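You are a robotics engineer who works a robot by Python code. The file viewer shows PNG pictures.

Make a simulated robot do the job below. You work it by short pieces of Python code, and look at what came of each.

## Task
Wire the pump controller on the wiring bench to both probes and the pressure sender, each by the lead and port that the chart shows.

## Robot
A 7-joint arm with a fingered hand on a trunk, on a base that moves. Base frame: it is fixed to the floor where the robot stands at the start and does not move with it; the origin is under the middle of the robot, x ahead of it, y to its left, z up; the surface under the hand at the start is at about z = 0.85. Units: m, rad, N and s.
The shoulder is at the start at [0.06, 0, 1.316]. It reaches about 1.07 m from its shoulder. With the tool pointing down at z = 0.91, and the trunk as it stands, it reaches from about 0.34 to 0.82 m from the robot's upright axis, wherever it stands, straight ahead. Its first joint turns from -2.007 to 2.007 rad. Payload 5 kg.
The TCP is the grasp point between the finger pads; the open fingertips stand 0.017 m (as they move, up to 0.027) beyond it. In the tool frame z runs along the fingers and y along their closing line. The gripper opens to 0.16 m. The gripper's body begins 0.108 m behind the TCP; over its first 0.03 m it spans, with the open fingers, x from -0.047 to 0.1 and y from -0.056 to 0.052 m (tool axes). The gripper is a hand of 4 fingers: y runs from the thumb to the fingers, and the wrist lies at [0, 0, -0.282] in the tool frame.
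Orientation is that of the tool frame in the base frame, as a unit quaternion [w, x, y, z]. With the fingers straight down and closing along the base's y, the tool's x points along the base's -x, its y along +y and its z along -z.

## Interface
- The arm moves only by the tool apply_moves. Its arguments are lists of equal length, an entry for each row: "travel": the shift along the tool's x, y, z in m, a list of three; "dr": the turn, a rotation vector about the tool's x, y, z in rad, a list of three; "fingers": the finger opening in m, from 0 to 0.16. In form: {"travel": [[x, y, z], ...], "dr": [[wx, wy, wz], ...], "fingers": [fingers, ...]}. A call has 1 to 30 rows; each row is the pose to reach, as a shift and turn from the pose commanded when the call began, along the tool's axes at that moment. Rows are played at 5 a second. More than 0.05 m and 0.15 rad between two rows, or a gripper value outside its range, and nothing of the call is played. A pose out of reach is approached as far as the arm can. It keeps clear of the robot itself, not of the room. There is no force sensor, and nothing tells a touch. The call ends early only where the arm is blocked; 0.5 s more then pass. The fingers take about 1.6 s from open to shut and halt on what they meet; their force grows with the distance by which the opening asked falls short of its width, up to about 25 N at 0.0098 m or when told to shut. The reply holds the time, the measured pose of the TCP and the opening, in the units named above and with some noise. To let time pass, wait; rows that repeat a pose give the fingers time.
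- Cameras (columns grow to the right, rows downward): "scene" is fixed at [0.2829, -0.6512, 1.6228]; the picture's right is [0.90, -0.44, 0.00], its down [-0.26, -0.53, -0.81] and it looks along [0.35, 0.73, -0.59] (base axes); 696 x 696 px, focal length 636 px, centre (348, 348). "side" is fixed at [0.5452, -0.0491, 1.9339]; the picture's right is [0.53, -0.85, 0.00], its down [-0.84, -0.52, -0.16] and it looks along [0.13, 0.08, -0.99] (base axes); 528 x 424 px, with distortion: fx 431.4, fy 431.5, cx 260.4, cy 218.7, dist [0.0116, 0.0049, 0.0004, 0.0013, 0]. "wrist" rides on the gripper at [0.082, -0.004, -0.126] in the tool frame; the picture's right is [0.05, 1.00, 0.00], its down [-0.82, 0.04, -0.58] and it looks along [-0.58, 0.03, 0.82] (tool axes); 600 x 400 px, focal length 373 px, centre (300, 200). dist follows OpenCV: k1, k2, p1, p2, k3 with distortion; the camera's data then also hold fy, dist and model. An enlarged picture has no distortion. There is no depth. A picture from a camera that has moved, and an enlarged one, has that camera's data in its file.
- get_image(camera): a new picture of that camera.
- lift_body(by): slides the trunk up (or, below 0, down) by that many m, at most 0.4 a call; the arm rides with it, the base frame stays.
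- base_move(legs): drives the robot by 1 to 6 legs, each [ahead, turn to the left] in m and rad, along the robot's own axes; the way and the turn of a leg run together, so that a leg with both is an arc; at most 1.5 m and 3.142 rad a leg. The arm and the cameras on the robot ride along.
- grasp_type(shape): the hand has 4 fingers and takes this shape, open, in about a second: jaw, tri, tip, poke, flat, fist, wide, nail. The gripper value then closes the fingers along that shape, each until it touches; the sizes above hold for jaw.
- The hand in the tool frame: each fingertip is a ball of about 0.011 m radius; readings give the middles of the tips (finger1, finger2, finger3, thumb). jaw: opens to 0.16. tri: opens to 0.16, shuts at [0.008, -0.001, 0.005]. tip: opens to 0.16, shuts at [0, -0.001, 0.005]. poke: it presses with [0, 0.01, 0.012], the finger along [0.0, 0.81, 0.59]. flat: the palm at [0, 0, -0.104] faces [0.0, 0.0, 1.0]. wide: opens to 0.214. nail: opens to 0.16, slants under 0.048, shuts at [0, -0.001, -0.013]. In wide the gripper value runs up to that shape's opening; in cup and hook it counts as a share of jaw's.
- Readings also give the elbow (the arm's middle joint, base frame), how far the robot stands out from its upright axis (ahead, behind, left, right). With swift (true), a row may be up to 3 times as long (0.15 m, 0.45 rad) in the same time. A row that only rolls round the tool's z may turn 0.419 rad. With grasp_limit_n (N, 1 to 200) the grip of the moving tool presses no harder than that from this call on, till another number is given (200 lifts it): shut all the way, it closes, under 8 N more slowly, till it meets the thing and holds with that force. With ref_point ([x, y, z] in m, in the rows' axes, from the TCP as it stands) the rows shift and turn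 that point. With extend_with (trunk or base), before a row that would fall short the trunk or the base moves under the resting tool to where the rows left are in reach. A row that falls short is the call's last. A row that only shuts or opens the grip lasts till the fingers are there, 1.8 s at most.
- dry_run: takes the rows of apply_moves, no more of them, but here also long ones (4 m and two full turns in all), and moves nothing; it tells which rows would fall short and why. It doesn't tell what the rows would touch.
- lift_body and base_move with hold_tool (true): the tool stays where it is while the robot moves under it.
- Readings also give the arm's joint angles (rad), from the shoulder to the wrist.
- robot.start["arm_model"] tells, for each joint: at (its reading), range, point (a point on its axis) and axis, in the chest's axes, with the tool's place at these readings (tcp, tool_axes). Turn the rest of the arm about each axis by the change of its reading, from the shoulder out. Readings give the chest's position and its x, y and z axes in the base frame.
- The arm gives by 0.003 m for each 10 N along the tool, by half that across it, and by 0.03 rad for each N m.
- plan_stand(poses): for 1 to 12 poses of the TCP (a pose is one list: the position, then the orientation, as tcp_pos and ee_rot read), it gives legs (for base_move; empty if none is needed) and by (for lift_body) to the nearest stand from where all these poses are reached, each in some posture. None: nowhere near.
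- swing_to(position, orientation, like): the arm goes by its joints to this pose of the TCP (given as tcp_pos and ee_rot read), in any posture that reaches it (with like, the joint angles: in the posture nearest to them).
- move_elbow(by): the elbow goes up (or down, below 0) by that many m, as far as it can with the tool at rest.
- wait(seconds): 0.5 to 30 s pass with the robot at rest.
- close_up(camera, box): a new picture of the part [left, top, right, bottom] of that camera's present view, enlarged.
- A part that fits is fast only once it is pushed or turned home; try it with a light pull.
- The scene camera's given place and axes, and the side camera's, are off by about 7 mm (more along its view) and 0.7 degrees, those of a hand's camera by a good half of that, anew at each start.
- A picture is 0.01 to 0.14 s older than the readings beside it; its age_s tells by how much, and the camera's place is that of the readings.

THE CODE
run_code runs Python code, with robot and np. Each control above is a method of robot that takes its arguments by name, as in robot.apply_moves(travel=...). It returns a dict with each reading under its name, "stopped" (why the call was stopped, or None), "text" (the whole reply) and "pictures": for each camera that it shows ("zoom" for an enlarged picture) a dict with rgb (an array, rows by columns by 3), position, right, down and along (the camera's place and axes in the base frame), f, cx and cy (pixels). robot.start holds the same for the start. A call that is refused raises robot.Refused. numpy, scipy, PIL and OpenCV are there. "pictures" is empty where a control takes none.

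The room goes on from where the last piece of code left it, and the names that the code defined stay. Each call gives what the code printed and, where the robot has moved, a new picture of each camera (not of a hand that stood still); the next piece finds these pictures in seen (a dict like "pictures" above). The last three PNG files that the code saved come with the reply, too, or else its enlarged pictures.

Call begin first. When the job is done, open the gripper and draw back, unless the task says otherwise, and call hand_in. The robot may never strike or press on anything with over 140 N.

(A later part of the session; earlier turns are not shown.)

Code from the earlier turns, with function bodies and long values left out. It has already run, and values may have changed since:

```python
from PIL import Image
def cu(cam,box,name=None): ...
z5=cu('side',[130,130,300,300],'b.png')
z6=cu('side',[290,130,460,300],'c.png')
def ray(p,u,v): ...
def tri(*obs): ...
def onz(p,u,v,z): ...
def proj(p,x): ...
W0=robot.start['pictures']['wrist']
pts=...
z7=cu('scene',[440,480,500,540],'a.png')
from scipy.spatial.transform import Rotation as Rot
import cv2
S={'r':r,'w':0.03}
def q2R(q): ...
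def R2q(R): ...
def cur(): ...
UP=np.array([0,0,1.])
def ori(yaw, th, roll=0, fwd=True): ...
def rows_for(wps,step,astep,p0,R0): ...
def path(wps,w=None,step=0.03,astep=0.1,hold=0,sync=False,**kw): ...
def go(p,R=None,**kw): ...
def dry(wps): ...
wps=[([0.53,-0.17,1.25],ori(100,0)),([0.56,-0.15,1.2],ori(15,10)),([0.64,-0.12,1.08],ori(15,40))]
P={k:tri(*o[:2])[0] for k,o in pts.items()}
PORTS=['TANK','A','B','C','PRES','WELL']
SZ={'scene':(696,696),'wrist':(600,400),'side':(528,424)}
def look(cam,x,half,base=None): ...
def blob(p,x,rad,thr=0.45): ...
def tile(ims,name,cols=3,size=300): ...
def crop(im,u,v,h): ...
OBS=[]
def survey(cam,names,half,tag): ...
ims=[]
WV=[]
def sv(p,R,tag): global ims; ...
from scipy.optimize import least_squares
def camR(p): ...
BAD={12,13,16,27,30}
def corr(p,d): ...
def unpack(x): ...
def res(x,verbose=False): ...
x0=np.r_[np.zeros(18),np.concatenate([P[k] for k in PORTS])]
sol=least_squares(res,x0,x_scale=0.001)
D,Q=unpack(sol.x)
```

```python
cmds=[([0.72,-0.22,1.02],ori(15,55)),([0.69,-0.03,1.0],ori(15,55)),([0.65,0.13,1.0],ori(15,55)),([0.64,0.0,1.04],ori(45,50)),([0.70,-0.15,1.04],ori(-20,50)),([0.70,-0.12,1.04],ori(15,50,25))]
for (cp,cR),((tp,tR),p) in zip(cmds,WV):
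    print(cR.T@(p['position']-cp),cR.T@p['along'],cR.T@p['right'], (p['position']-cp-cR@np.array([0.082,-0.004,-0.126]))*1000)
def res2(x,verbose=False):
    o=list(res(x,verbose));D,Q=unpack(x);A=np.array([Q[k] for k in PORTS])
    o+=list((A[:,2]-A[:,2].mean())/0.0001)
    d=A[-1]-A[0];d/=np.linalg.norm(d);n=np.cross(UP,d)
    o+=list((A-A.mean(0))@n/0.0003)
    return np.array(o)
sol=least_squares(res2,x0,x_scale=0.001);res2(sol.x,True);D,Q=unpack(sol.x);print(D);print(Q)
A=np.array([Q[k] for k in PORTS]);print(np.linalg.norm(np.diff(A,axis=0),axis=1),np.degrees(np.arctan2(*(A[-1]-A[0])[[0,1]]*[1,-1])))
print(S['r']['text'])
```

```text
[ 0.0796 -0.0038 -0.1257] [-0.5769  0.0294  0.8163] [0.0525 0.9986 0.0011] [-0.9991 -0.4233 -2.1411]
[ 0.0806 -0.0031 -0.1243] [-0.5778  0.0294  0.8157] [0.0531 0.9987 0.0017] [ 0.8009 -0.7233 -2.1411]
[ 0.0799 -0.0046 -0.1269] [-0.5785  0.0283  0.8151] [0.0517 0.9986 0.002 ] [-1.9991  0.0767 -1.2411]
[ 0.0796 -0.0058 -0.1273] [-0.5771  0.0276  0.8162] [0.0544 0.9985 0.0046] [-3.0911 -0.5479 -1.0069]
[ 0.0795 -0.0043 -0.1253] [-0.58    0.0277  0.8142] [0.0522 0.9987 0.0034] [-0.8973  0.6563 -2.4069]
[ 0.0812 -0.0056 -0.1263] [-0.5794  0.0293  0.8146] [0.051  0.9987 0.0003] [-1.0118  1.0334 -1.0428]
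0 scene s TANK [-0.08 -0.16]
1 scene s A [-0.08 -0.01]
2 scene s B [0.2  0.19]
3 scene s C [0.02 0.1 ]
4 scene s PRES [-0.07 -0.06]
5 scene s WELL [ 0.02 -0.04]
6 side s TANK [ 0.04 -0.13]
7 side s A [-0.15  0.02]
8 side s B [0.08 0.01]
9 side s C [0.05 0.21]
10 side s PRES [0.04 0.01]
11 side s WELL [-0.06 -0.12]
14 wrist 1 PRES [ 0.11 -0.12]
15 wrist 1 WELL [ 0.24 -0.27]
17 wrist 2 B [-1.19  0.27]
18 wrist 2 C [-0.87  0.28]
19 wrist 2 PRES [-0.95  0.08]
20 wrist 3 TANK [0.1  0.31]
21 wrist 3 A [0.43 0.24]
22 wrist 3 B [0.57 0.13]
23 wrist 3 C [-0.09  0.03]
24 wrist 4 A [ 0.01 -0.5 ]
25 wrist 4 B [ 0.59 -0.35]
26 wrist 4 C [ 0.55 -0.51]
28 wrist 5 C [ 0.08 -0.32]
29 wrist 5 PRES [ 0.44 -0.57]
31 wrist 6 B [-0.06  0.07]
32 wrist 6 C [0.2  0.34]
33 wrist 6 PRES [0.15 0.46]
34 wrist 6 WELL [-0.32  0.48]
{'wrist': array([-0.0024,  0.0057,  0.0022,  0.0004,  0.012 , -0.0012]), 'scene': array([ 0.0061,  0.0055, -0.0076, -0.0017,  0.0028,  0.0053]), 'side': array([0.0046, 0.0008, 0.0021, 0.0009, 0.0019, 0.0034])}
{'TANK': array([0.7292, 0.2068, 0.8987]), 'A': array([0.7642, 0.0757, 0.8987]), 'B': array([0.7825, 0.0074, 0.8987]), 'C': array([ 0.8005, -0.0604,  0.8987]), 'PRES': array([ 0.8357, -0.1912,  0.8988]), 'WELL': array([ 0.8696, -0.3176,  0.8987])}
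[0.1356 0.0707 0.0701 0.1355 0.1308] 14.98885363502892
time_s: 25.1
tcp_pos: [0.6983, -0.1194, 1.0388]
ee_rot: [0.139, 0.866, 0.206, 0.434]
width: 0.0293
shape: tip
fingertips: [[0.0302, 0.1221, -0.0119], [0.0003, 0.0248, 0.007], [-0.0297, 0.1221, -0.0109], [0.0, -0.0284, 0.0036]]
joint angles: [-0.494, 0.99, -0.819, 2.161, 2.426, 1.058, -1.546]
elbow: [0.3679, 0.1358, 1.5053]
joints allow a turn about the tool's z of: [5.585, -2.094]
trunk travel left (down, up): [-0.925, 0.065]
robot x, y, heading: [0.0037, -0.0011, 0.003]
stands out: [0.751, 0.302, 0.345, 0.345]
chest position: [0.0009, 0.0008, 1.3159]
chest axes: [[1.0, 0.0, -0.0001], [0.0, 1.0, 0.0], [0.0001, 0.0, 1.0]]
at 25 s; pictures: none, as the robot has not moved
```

```python
def C(p,cam): return corr(p,D[cam])
def shot(cam): return C(robot.get_image(camera=cam)['pictures'][cam],cam)
def zoom(cam,x,half):
    base=shot(cam);p=look(cam,x,half,base)
    return None if p is None else C(p,cam)
camof=lambda p:'wrist' if p is W0 else ('side' if (p is z5 or p is z6) else 'scene')
for k,o in pts.items():
    X,e=tri(*[(C(p,camof(p)),u,v) for p,u,v in o]);P[k]=X;print(k,X,e)
for k in PORTS: P[k]=Q[k]
YAW=15.0;F=np.array([np.cos(np.radians(YAW)),np.sin(np.radians(YAW)),0]);L=np.cross(UP,F)
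wps=[([0.67,-0.16,1.04],ori(-30,40,5)),([0.68,-0.165,0.98],ori(-82,40,5)),([0.685,-0.165,0.93],ori(-82,40,5))]
dry(wps)
```

```text
A [0.7644 0.0764 0.8987] [0.0009, 0.0007, 0.0015]
B [0.7821 0.0084 0.8988] [0.0012, 0.0013, 0.0023]
C [ 0.8005 -0.0606  0.899 ] [0.0003, 0.0018, 0.0017]
TANK [0.7287 0.2066 0.8984] [0.0005, 0.0005]
PRES [ 0.8368 -0.1893  0.8945] [0.0017, 0.0028, 0.0038]
WELL [ 0.8705 -0.3167  0.8958] [0.0011, 0.0017, 0.0022]
y1tip [0.4526 0.194  0.8554] [0.0002, 0.0002]
y1tail [0.5003 0.1978 0.8582] [0.0002, 0.0002]
y2tip [0.457  0.1529 0.8563] [0.0006, 0.0006]
y2tail [0.5039 0.1568 0.8541] [0.0001, 0.0001]
r1tip [ 0.6143 -0.0161  0.8568] [0.001, 0.0015, 0.0023]
r1tail [0.6029 0.0288 0.8555] [0.0006, 0.0006]
r2tip [ 0.6499 -0.0077  0.8554] [0.0007, 0.0017, 0.0023]
r2tail [0.6383 0.0366 0.8558] [0.0004, 0.0004]
b1tip [ 0.7172 -0.1922  0.8559] [0.0009, 0.0017, 0.0023]
b1tail [ 0.71   -0.1471  0.8564] [0.0002, 0.0002]
b2tip [ 0.7543 -0.1891  0.8567] [0.0001, 0.0023, 0.0023]
b2tail [ 0.7504 -0.1424  0.8553] [0.0009, 0.0009]
ctlBR [ 0.8151 -0.1061  0.8516] [0.001, 0.001]
ctlBL [0.7535 0.1226 0.8496] [0.0007, 0.0007]
every row is in reach
fingertips at the last pose, as now bent (base frame): [[0.568, -0.197, 0.968], [0.659, -0.173, 0.926], [0.558, -0.151, 0.93], [0.711, -0.163, 0.923]]
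at 25 s; pictures: scene, wrist, side
```

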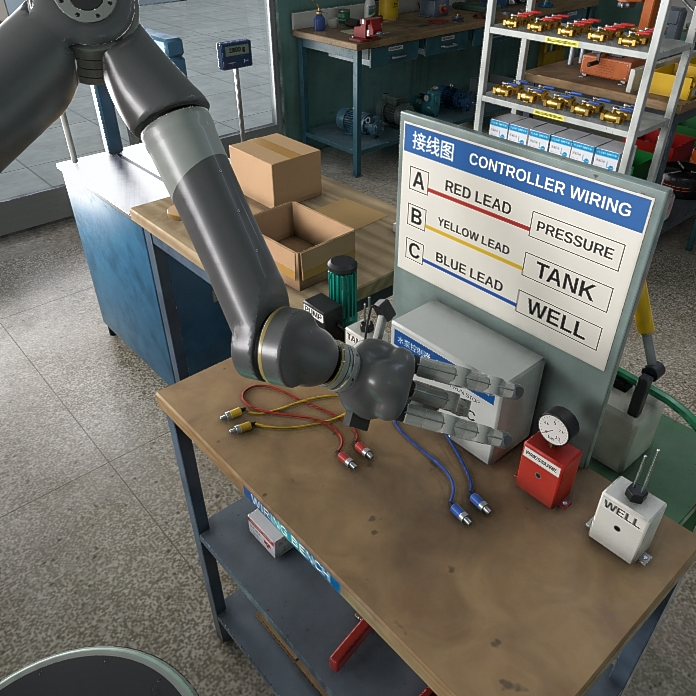

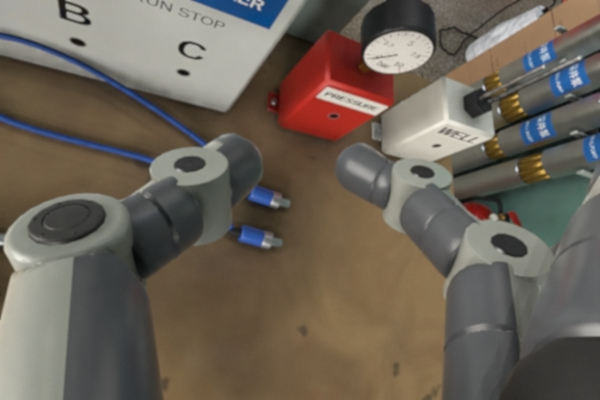

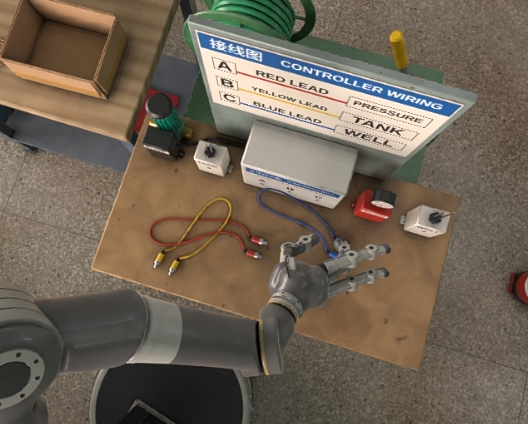

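```python
path(wps,w=0.07,hold=2)
print(S['r']['fingertips'])
zw=zoom('wrist',[0.73,-0.167,0.856],90);Image.fromarray(zw['rgb']).save('a.png')
zs=zoom('scene',[0.70,-0.167,0.89],90);Image.fromarray(zs['rgb']).save('b.png')
zd=zoom('side',[0.70,-0.15,0.89],90);Image.fromarray(zd['rgb']).save('c.png')
```

```text
at [ 0.6834 -0.1642  0.9273] err mm [-1.6  0.8 -2.7] deg [-0.    0.18  0.05] w 0.0691 j [-0.106, 1.127, -0.112, 1.429, 2.52, -0.963, 0.829]
[[0.0302, 0.1221, -0.0119], [-0.0005, 0.0451, 0.0073], [-0.0297, 0.1221, -0.0109], [-0.0005, -0.0465, 0.0042]]
at 30 s; pictures: scene, wrist, side, a.png, b.png, c.png
```

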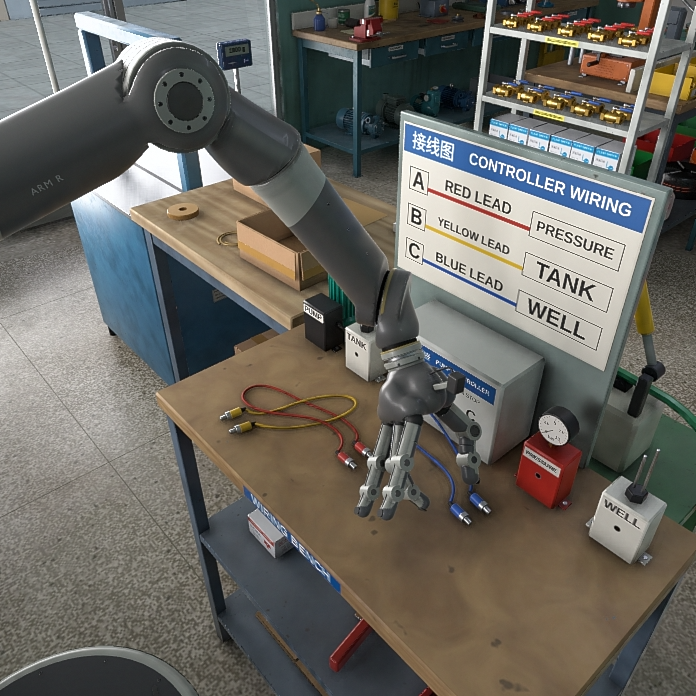

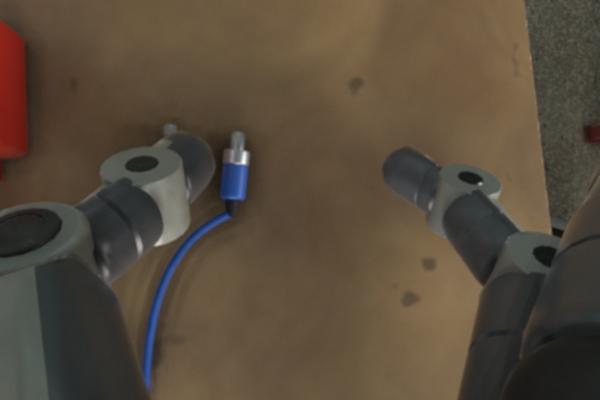

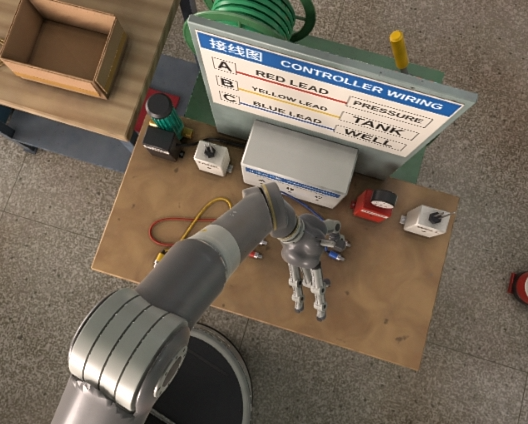

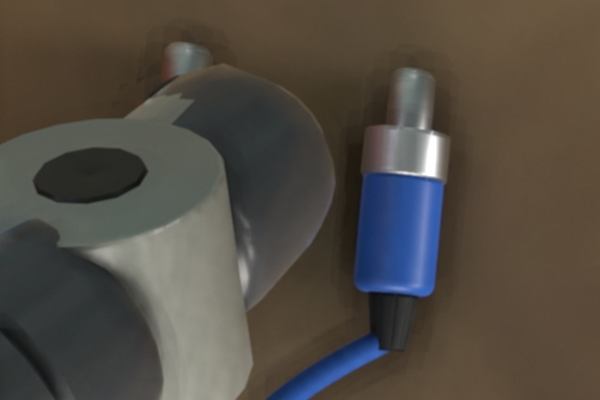

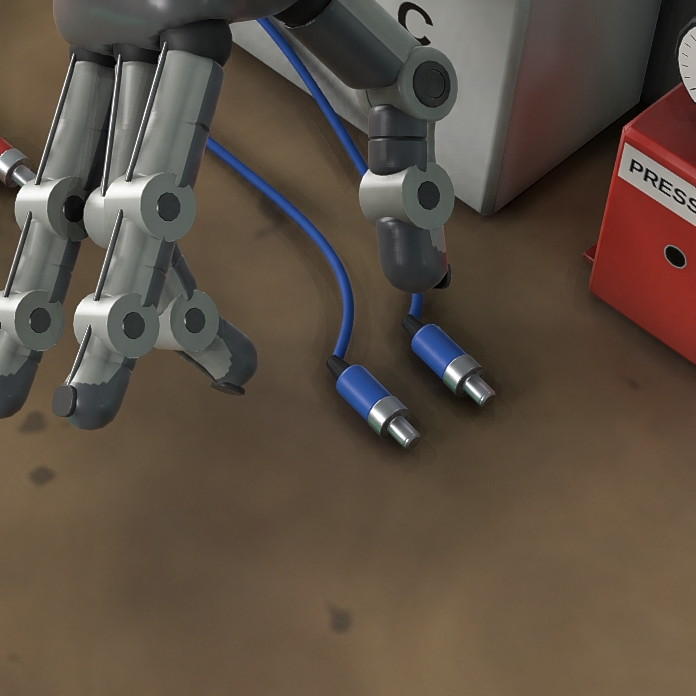

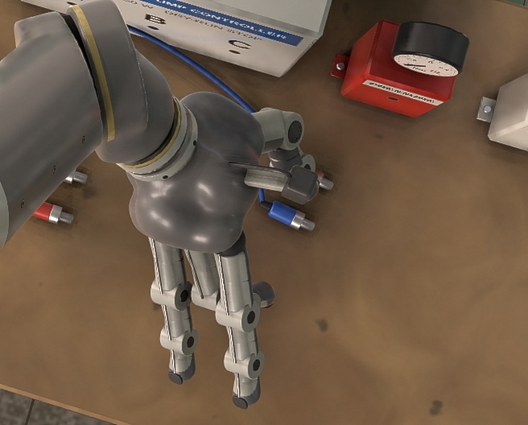

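```python
from scipy.ndimage import map_coordinates
DIM=dict(rp=0.0038,Lp=0.012,rc=0.0072,Lc=0.0075,rb=0.0068,Lb=0.0195)
def axis(yaw,pit): return np.array([np.cos(pit)*np.cos(yaw),np.cos(pit)*np.sin(yaw),np.sin(pit)])
def projN(p,X):
    d=X-p['position'];z=d@p['along'];return np.c_[p['cx']+p['f']*(d@p['right'])/z,p['cy']+p['f']*(d@p['down'])/z]
def model(x,p,dm,n=10):
    # x: collar-face centre (3), yaw, pitch. returns 3D edge points and tangents
    c=x[:3];a=axis(x[3],x[4]);v=p['position']-c;va=v@a;e1=v-va*a;dist=np.linalg.norm(e1);e1/=dist;e2=np.cross(a,e1)
    X=[];T=[];ids=[]
    segs=[(dm['rp'],0.003,dm['Lp']-0.002),(dm['rc'],-dm['Lc']+0.001,-0.001),(dm['rb'],-dm['Lc']-dm['Lb']+0.002,-dm['Lc']-0.002)]
    for j,(r,s0,s1) in enumerate(segs):
        for sg in(1,-1):
            ca=r/dist;nn=ca*e1+sg*np.sqrt(1-ca*ca)*e2
            for s in np.linspace(s0,s1,n): X.append(c+a*s+r*nn);T.append(a);ids.append(j)
    arcs=[(dm['rp']-0.0003,dm['Lp']-0.0002),(dm['rc']-0.0001,0),(dm['rc']-0.0001,-dm['Lc']),(dm['rb']-0.0004,-dm['Lc']-dm['Lb']+0.0003)]
    for j,(r,s) in enumerate(arcs):
        for t in np.linspace(-1.15,1.15,n+2):
            X.append(c+a*s+r*(np.cos(t)*e1+np.sin(t)*e2));T.append(-np.sin(t)*e1+np.cos(t)*e2);ids.append(3+j)
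    return np.array(X),np.array(T),np.array(ids)
def overlay(p,x,dm=None,extra=(),used=None):
    dm=dm or DIM;im=p['rgb'].copy();X,T,ids=model(x,p,dm)
    for i,(u,v) in enumerate(projN(p,X)):
        cv2.circle(im,(int(round(u*8)),int(round(v*8))),10,(0,255,0) if used is None or used[i] else (255,0,255),-1,cv2.LINE_AA,3)
    for e in extra:
        u,v=proj(p,e);cv2.drawMarker(im,(int(round(u)),int(round(v))),(255,0,255),cv2.MARKER_CROSS,12,1)
    return im
def edges(p,x,dm,rng_mm):
    X,T,ids=model(x,p,dm);uv=projN(p,X);t=projN(p,X+T*1e-4)-uv;t/=np.linalg.norm(t,axis=1)[:,None];n=np.c_[-t[:,1],t[:,0]]
    sc=p['f']/((x[:3]-p['position'])@p['along'])/1000
    if 'g' not in p: p['g']=cv2.GaussianBlur(np.sqrt(p['rgb'].astype(np.float32)),(0,0),1.2)
    g=p['g'];R=max(3,rng_mm*sc);ss=np.arange(-R,R+.01,0.5)
    prof=0
    for k in(-2,0,2):
        pts_=uv[:,None,:]+n[:,None,:]*ss[None,:,None]+t[:,None,:]*k
        prof=prof+np.stack([map_coordinates(g[...,c],[pts_[...,1]-.5,pts_[...,0]-.5],order=1,mode='nearest') for c in range(3)],-1)/3
    gr=np.linalg.norm(np.gradient(prof,axis=1),axis=2)*2
    j=(gr*np.exp(-0.5*(ss/R)**2*1.5)).argmax(1);st=gr[np.arange(len(j)),j]
    ok=(st>0.15)&(j>0)&(j<len(ss)-1)
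    return uv+n*ss[j][:,None],n,ok,sc,X,ids
def fit(ps,x,dims=False,rngs=(2.5,1.5,1,0.6,0.5),prior=None,masks=None,shift=False):
    x=np.array(x,float);dm=dict(DIM);keys=list(dm);xp=x.copy();sh=np.zeros(2*len(ps))
    prior=np.array([0.01]*3+[0.3,0.3]) if prior is None else np.array(prior)
    for rg in rngs:
        E=[edges(p,x,dm,rg) for p in ps]
        if masks:
            E=[(q,n,ok&(m(X,ids) if m else True),sc,X,ids) for (q,n,ok,sc,X,ids),m in zip(E,masks)]
        def f(y):
            d=dict(zip(keys,y[5:])) if dims else dm;o=[]
            for p,(q,n,ok,sc,_,_) in zip(ps,E):
                uv=projN(p,model(y[:5],p,d)[0]);o+=list((((uv-q)*n).sum(1)/sc)[ok]/0.15)
            return np.r_[o,(y[:5]-xp)/prior]
        y=np.r_[x,[dm[k] for k in keys]] if dims else x
        s=least_squares(f,y,loss='cauchy',f_scale=max(1,rg*1.5),x_scale=[.001]*3+[.03]*2+([.001]*6 if dims else []))
        x=s.x[:5]
        if dims: dm=dict(zip(keys,s.x[5:]))
    used=[]
    for p,(q,n,ok,sc,_,_) in zip(ps,E):
        e=((projN(p,model(x,p,dm)[0])-q)*n).sum(1)/sc;used.append(ok&(abs(e)<0.3))
    return x,dm,used
def show(ps,x,used,name,dm=None,extra=(),size=500,half=0.035):
    ims=[]
    for p,u in zip(ps,used):
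        im=overlay(p,x,dm,extra,u);c=x[:3]-0.005*axis(x[3],x[4]);sc=p['f']/((c-p['position'])@p['along'])
        ims.append(crop(im,*proj(p,c),int(half*sc)))
    tile(ims,name,len(ims),size)
def guess(tip,tail):
    a=tip-tail;a/=np.linalg.norm(a);return np.r_[tip-a*0.012,np.arctan2(a[1],a[0]),0]
z7c=C(z7,'scene')
x,dm,used=fit([zw,z7c],guess(P['b1tip'],P['b1tail']),dims=True,rngs=(3,2,1.5,1,0.6,0.5))
print(x,np.degrees(x[3:]),dm,[u.mean() for u in used]);show([zw,z7c],x,used,'a.png',dm)
```

```text
[ 0.715  -0.1828  0.8547 -1.4885  0.1036] [-85.2844   5.935 ] {'rp': np.float64(0.004030982791228919), 'Lp': np.float64(0.01066691079124878), 'rc': np.float64(0.00698052648993693), 'Lc': np.float64(0.00798719184472403), 'rb': np.float64(0.0062527263457808615), 'Lb': np.float64(0.020854868852098293)} [np.float64(0.8888888888888888), np.float64(0.8703703703703703)]
at 30 s; pictures: a.png
```

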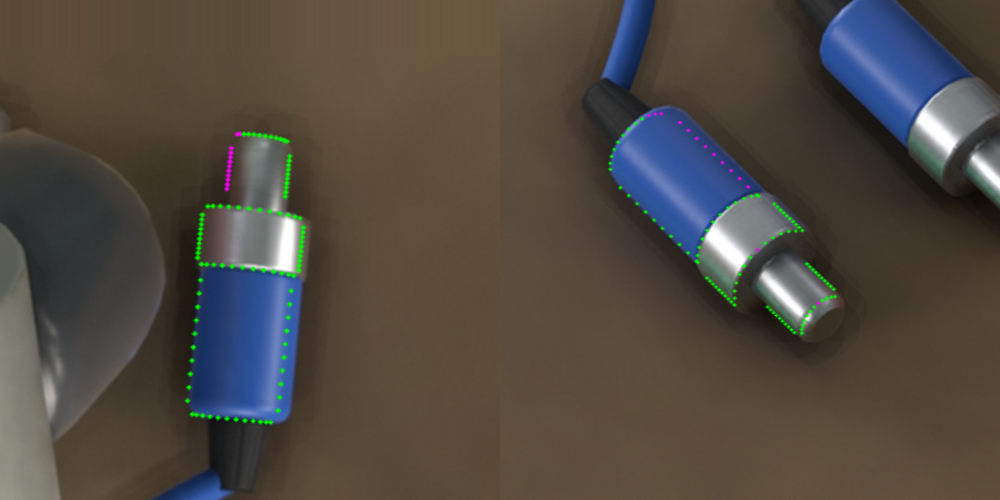

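```python
def edges(p,x,dm,rng_mm):
    X,T,ids=model(x,p,dm);uv=projN(p,X);t=projN(p,X+T*1e-4)-uv;t/=np.linalg.norm(t,axis=1)[:,None];n=np.c_[-t[:,1],t[:,0]]
    sc=p['f']/((x[:3]-p['position'])@p['along'])/1000
    if 'g2' not in p:
        a=cv2.GaussianBlur(p['rgb'].astype(np.float32),(0,0),1.2);s=a.sum(2,keepdims=True)+30
        p['g2']=np.dstack([a/s*40,np.sqrt(s/3)])
    g=p['g2'];R=max(3,rng_mm*sc);ss=np.arange(-R,R+.01,0.5)
    prof=0
    for k in(-2,0,2):
        pts_=uv[:,None,:]+n[:,None,:]*ss[None,:,None]+t[:,None,:]*k
        prof=prof+np.stack([map_coordinates(g[...,c],[pts_[...,1]-.5,pts_[...,0]-.5],order=1,mode='nearest') for c in range(4)],-1)/3
    wI=np.array([0.35,0.35,0.05,0.7,1.0,0.3,0.1])[ids];prof[...,3]*=wI[:,None]
    gr=np.linalg.norm(np.gradient(prof,axis=1),axis=2)*2
    j=(gr*np.exp(-0.5*(ss/R)**2)).argmax(1);st=gr[np.arange(len(j)),j]
    ok=(st>0.08)&(j>0)&(j<len(ss)-1)
    return uv+n*ss[j][:,None],n,ok,sc,X,ids
ims=[]
for p in (zw,z7c,zs):
    g=guess(P['b1tip'],P['b1tail']);g[2]=0.856
    x,dm,used=fit([p],g,dims=True,rngs=(3,3,2,1.5,1,0.6,0.5),prior=[.01,.01,1e-5,.3,1e-4])
    print(x,np.degrees(x[3:]),{k:round(v*1000,2) for k,v in dm.items()},[u.mean() for u in used])
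    c=x[:3]-0.005*axis(x[3],x[4]);sc=p['f']/((c-p['position'])@p['along'])
    ims.append(crop(overlay(p,x,dm,(),used[0]),*proj(p,c),int(0.03*sc)))
tile(ims,'a.png',3,400)
```

```text
[ 0.714  -0.1819  0.856  -1.4851  0.    ] [-85.0915   0.    ] {'rp': np.float64(3.48), 'Lp': np.float64(11.37), 'rc': np.float64(7.67), 'Lc': np.float64(8.39), 'rb': np.float64(7.16), 'Lb': np.float64(20.48)} [np.float64(0.8981481481481481)]
[ 0.7145 -0.1835  0.856  -1.4495  0.    ] [-83.0531   0.    ] {'rp': np.float64(4.09), 'Lp': np.float64(11.67), 'rc': np.float64(7.61), 'Lc': np.float64(7.79), 'rb': np.float64(7.11), 'Lb': np.float64(19.69)} [np.float64(0.9722222222222222)]
[ 0.7146 -0.1838  0.856  -1.4517  0.    ] [-83.1759   0.0001] {'rp': np.float64(4.24), 'Lp': np.float64(11.64), 'rc': np.float64(7.74), 'Lc': np.float64(8.21), 'rb': np.float64(7.3), 'Lb': np.float64(19.89)} [np.float64(0.9444444444444444)]
at 30 s; pictures: a.png
```

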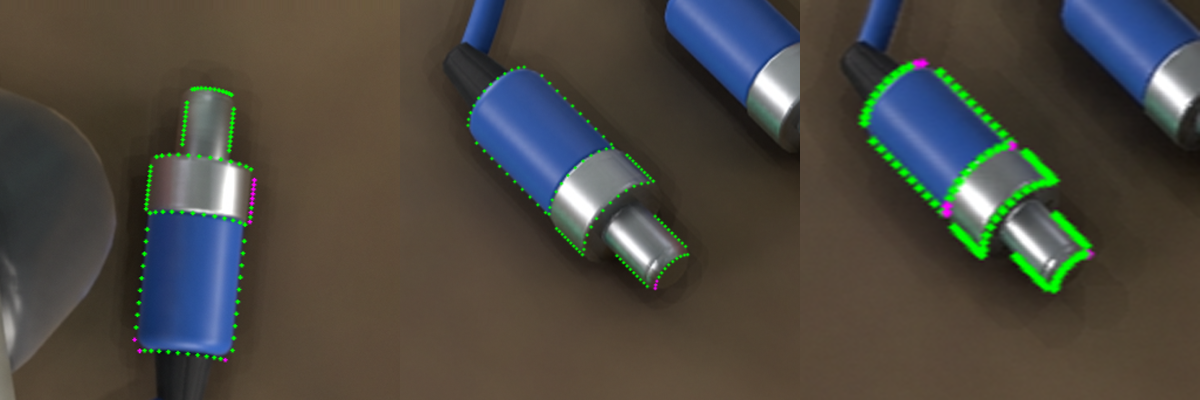

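```python
DIM=dict(rp=0.004,Lp=0.0117,rc=0.00755,Lc=0.008,rb=0.007,Lb=0.020)
def tips():
    p,R=cur();return np.array([p+R@np.array(t) for t in S['r']['fingertips']])
def drawtips(p):
    im=p['rgb'].copy()
    for t in tips():
        z=(t-p['position'])@p['along']
        if z>0.02:
            u,v=proj(p,t);cv2.circle(im,(int(u),int(v)),int(0.011*p['f']/z),(0,255,0),1,cv2.LINE_AA)
    return im
print(tips())
pw=shot('wrist');Image.fromarray(cv2.resize(drawtips(pw),None,fx=1.6,fy=1.6)).save('a.png')
zs=zoom('scene',tips()[[1,3]].mean(0),60);Image.fromarray(drawtips(zs)).save('b.png')
```

```text
[[ 0.5677 -0.1962  0.9667]
 [ 0.639  -0.1748  0.9255]
 [ 0.5579 -0.1519  0.9276]
 [ 0.7293 -0.1601  0.9196]]
at 30 s; pictures: a.png, b.png
```

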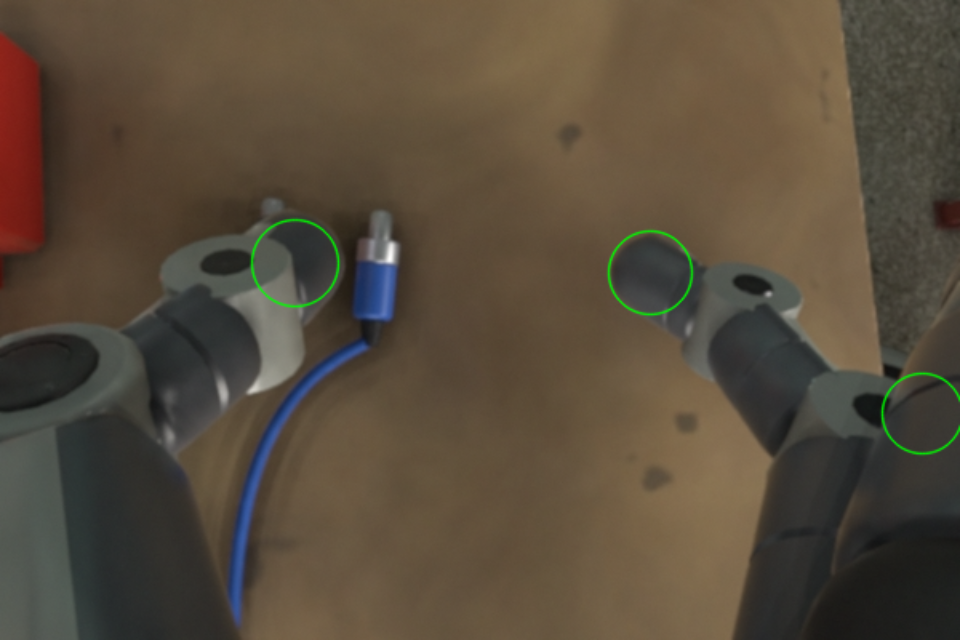

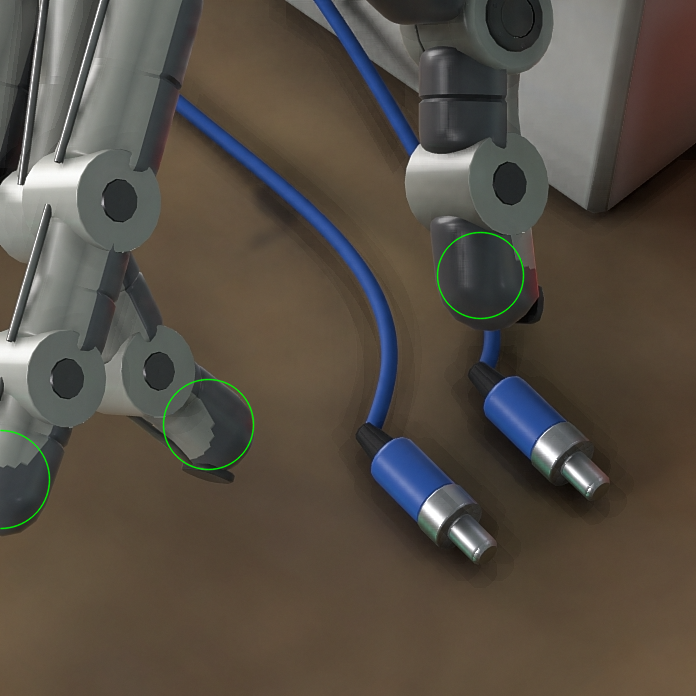

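```python
pc=np.array([0.64,-0.17,0.98]);xs=zs['position']-pc;xs/=np.linalg.norm(xs)
yt=np.cross(-UP,xs);yt/=np.linalg.norm(yt);zt=np.cross(xs,yt);Rp=np.column_stack([xs,yt,zt]);print(Rp)
go(pc,Rp,w=0.014,hold=3)
print(S['r']['fingertips'])
t1=zoom('scene',pc+0.015*UP,58);a1=drawtips(t1)
S['r']=robot.grasp_type(shape='nail');go(pc,Rp,w=0.014,hold=3);print(S['r']['fingertips'])
t2=zoom('scene',pc+0.015*UP,58);a2=drawtips(t2)
Image.fromarray(a1).save('a.png');Image.fromarray(a2).save('b.png')
```

```text
[[-0.4022 -0.8106 -0.4257]
 [-0.5567  0.5856 -0.5892]
 [ 0.7269  0.     -0.6868]]
at [ 0.638  -0.1685  0.9784] err mm [-2.   1.5 -1.6] deg [-0.06  0.25  0.13] w 0.0158 j [0.119, 1.255, 0.222, 1.058, 2.875, -1.817, 1.559]
[[0.0303, 0.1192, -0.0098], [0.0003, 0.0171, 0.0061], [-0.0304, 0.1251, -0.015], [-0.0001, -0.02, 0.0044]]
at [ 0.6381 -0.1687  0.9785] err mm [-1.9  1.3 -1.5] deg [-0.06  0.25  0.13] w 0.0134 j [0.119, 1.253, 0.222, 1.059, 2.875, -1.817, 1.559]
[[0.031, 0.1248, -0.0153], [-0.0001, 0.0177, -0.0123], [-0.0304, 0.1251, -0.015], [-0.0002, -0.0196, -0.0136]]
at 37 s; pictures: scene, wrist, side, a.png, b.png
```

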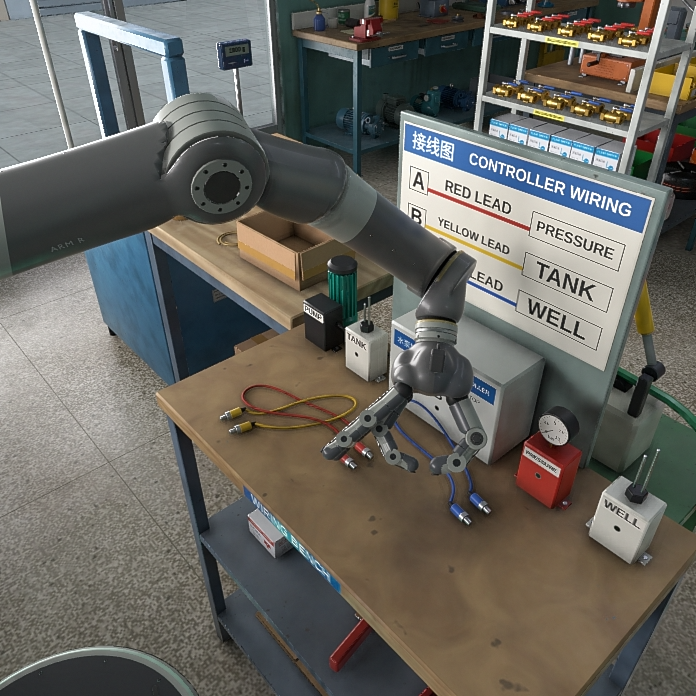

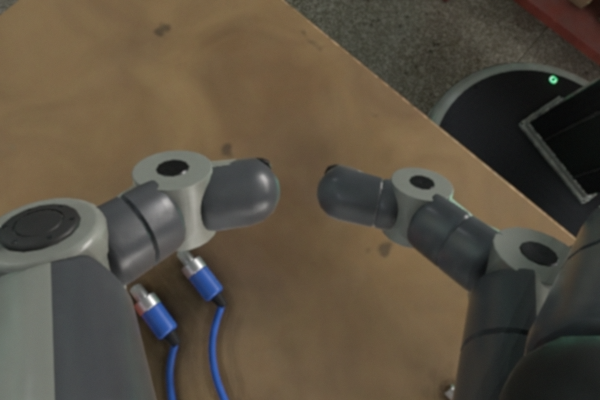

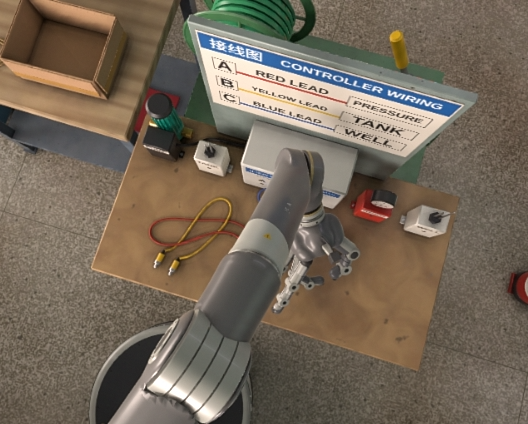

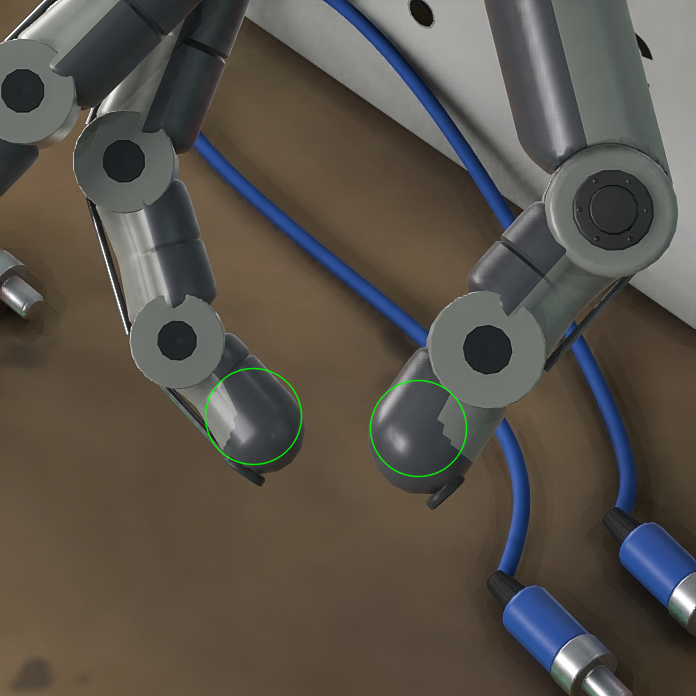

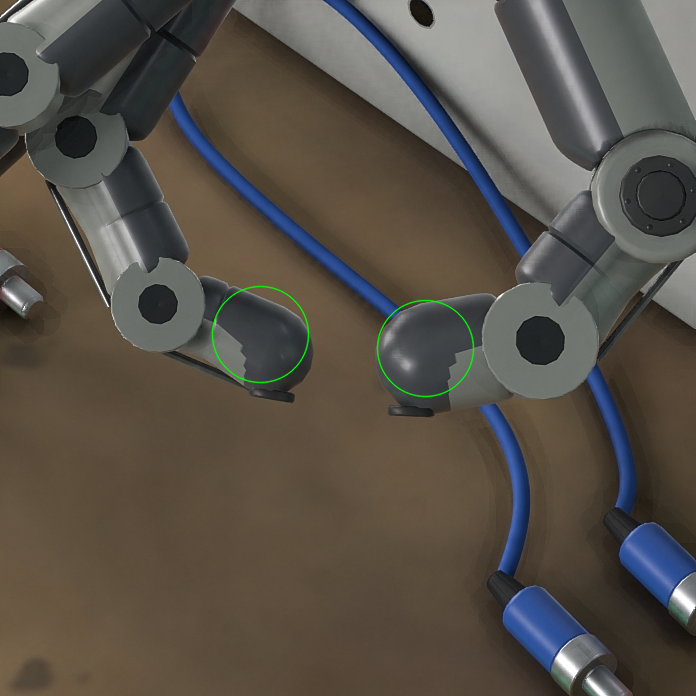

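```python
S['r']=robot.grasp_type(shape='tip')
SAG=np.array([-0.0013,0.0006,-0.0016])
xb=np.array([0.7145,-0.183,0.856,np.radians(-84),0])
Rg=ori(-84,40,3.5)
g=xb[:3]-0.0205*axis(*xb[3:]);print(g)
go([0.69,-0.165,0.92],Rg,w=0.05,hold=2);print(S['r']['fingertips'])
th=np.array(S['r']['fingertips'][3])
side=-np.cross(UP,axis(*xb[3:]))*-1
tgt=g+0.0195*side;tgt[2]=0.878
go(tgt-Rg@th-SAG,Rg,step=0.015,hold=2);print(tips())
zs=zoom('scene',g,58);Image.fromarray(drawtips(zs)).save('a.png')
zw=zoom('wrist',g,110);Image.fromarray(drawtips(zw)).save('b.png')
```

```text
[ 0.7124 -0.1626  0.856 ]
at [ 0.6881 -0.1652  0.9187] err mm [-1.9 -0.2 -1.3] deg [0.25 0.09 0.03] w 0.047 j [0.255, 1.201, 0.422, 1.396, 2.15, -1.323, 1.147]
[[0.0297, 0.1228, -0.0134], [-0.0004, 0.0292, 0.0054], [-0.0301, 0.1233, -0.013], [0.0006, -0.0384, 0.0034]]
at [ 0.6935 -0.1625  0.8811] err mm [-1.3  0.  -3.1] deg [ 0.25  0.04 -0.13] w 0.0496 j [0.229, 1.285, 0.401, 1.323, 2.131, -1.304, 1.15]
[[ 0.5759 -0.1903  0.917 ]
 [ 0.6588 -0.1699  0.8781]
 [ 0.5684 -0.1455  0.8788]
 [ 0.7315 -0.1613  0.8757]]
at 42 s; pictures: scene, wrist, side, a.png, b.png
```

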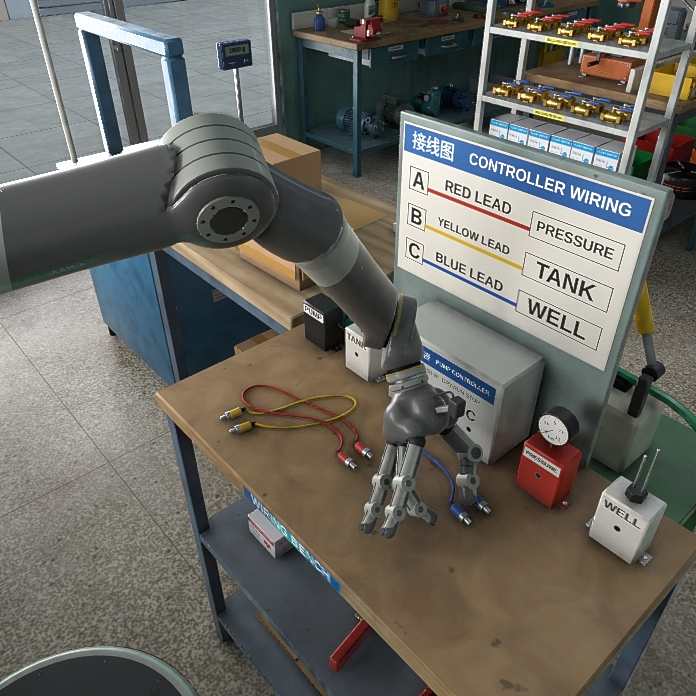

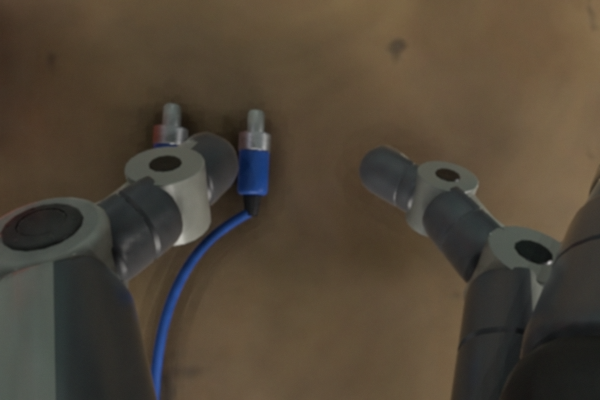

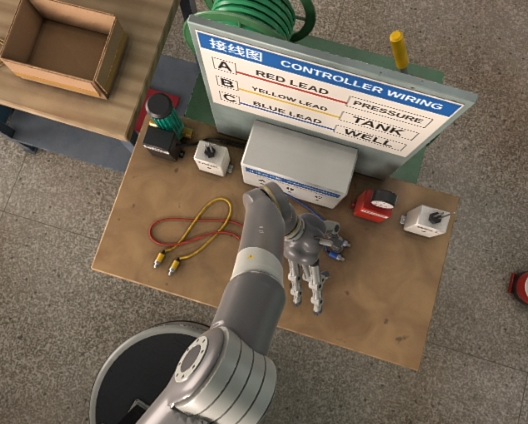

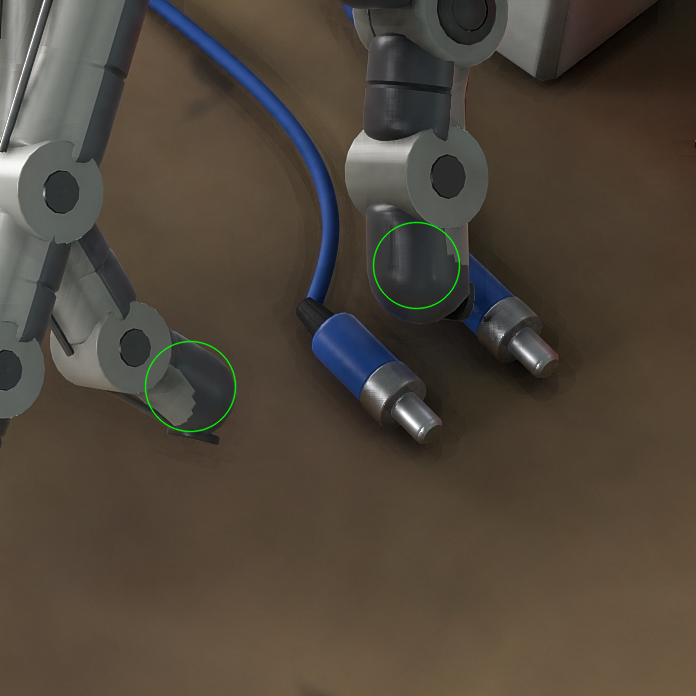

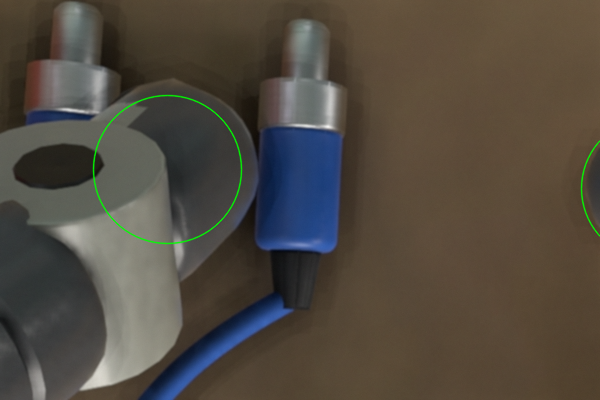

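```python
go(S['cp']-0.0015*axis(*xb[3:])+[0.0005,0,-0.006],step=0.004,hold=1);print(S['r']['fingertips'],tips()[:,2])
for i in range(3):
    go(S['cp']+[0,0,-0.0025],step=0.004,hold=1);print(S['r']['fingertips'],tips()[:,2])
zs=zoom('scene',g,58);Image.fromarray(drawtips(zs)).save('a.png')
zw=zoom('wrist',g,110);Image.fromarray(drawtips(zw)).save('b.png')
```

```text
at [ 0.6942 -0.1608  0.8771] err mm [-0.9  0.2 -1.1] deg [0.25 0.09 0.03] w 0.0496 j [0.223, 1.297, 0.398, 1.311, 2.129, -1.302, 1.15]
[[0.0302, 0.1218, -0.0119], [-0.0004, 0.035, 0.0064], [-0.0291, 0.1223, -0.0115], [0.0001, -0.0382, 0.0041]] [0.9131 0.8741 0.875  0.8716]
at [ 0.6944 -0.1609  0.8747] err mm [-0.7  0.1 -1. ] deg [ 0.25  0.04 -0.13] w 0.0496 j [0.223, 1.302, 0.398, 1.307, 2.128, -1.3, 1.15]
[[0.0302, 0.1218, -0.0119], [-0.0004, 0.035, 0.0064], [-0.0291, 0.1223, -0.0115], [0.0001, -0.0382, 0.0041]] [0.9106 0.8717 0.8724 0.8693]
at [ 0.6942 -0.162   0.8717] err mm [-0.9 -1.  -1.5] deg [ 0.25  0.04 -0.13] w 0.0496 j [0.222, 1.307, 0.396, 1.302, 2.126, -1.299, 1.15]
[[0.0302, 0.1218, -0.0119], [-0.0004, 0.035, 0.0064], [-0.0291, 0.1223, -0.0115], [0.0001, -0.0382, 0.0041]] [0.9076 0.8687 0.8694 0.8663]
at [ 0.6939 -0.1618  0.8712] err mm [-1.2 -0.8  0.5] deg [ 0.08 -0.15 -0.14] w 0.0496 j [0.22, 1.307, 0.394, 1.306, 2.121, -1.295, 1.157]
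[[0.0302, 0.1218, -0.0119], [-0.0004, 0.035, 0.0064], [-0.0291, 0.1223, -0.0115], [0.0001, -0.0382, 0.0041]] [0.9068 0.8681 0.8685 0.8659]
at 44 s; pictures: scene, wrist, side, a.png, b.png
```

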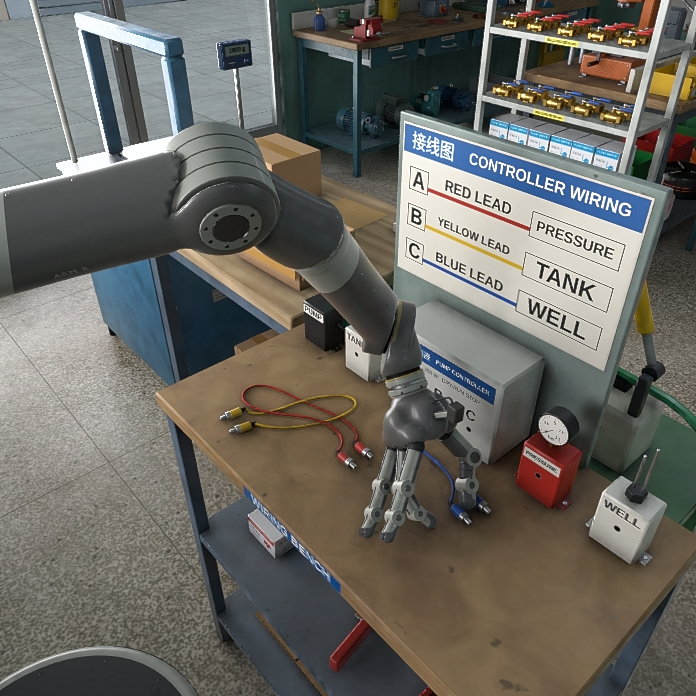

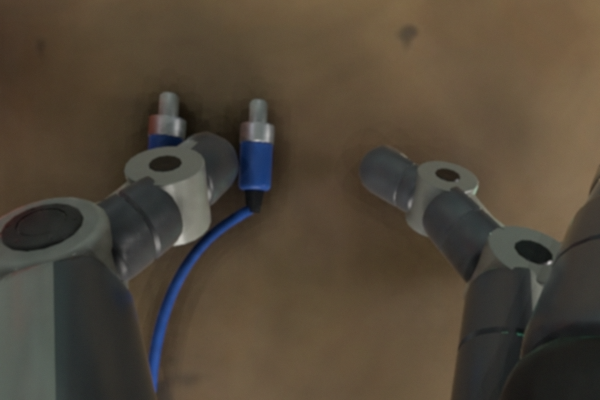

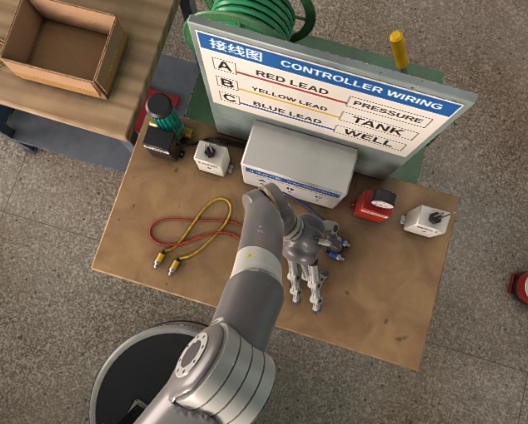

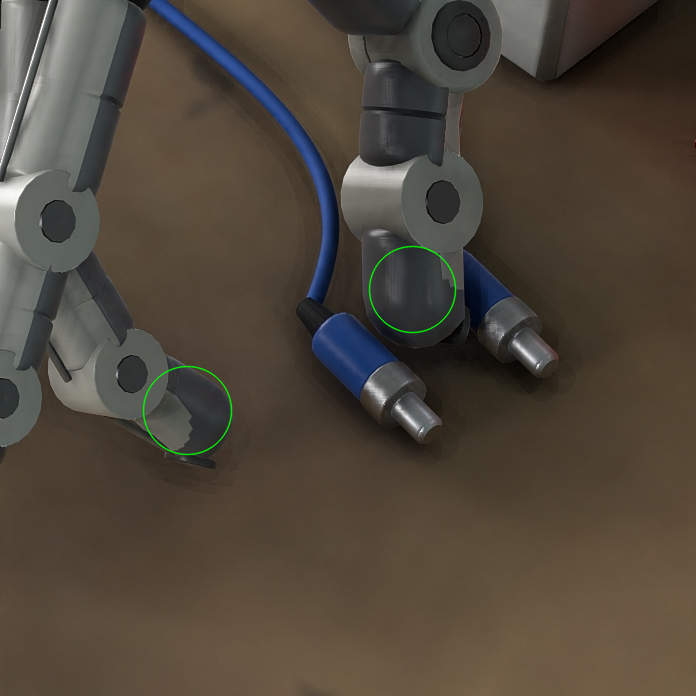

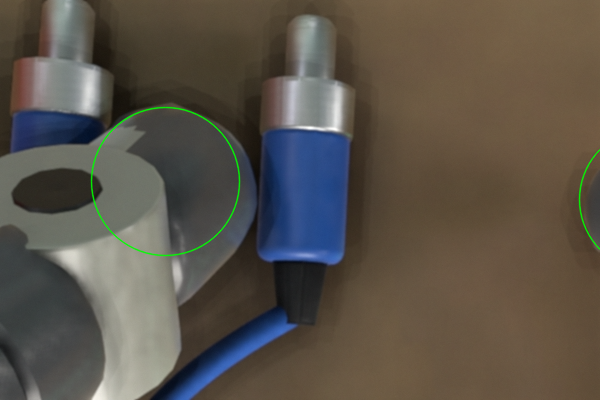

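```python
go(S['cp']+[0,0,0.0018],step=0.004)
for w in (0.04,0.03,0.021): go(S['cp'],w=w)
print(S['r']['fingertips'],tips()[:,2])
g=tips()[[1,3]].mean(0)
zs=zoom('scene',g,58);Image.fromarray(drawtips(zs)).save('a.png')
zw=zoom('wrist',g,110);Image.fromarray(drawtips(zw)).save('b.png')
```

```text
at [ 0.6938 -0.1604  0.8707] err mm [-1.3  0.6 -1.8] deg [ 0.11 -0.12 -0.07] w 0.0496 j [0.22, 1.306, 0.394, 1.309, 2.122, -1.293, 1.157]
at [ 0.6937 -0.1605  0.8704] err mm [-1.4  0.5 -2.1] deg [ 0.16 -0.02 -0.02] w 0.0402 j [0.22, 1.307, 0.394, 1.307, 2.124, -1.295, 1.155]
at [ 0.6937 -0.1605  0.8704] err mm [-1.4  0.5 -2.1] deg [ 0.16 -0.02 -0.02] w 0.0303 j [0.22, 1.307, 0.394, 1.307, 2.124, -1.295, 1.154]
at [ 0.6937 -0.1605  0.8703] err mm [-1.4  0.5 -2.2] deg [ 0.16 -0.02 -0.02] w 0.0196 j [0.22, 1.307, 0.394, 1.307, 2.124, -1.295, 1.154]
[[0.0298, 0.1238, -0.0137], [0.0003, 0.0186, 0.0059], [-0.0302, 0.1239, -0.0149], [-0.0001, -0.0207, 0.0029]] [0.9073 0.8671 0.8699 0.8668]
at 49 s; pictures: scene, wrist, side, a.png, b.png
```

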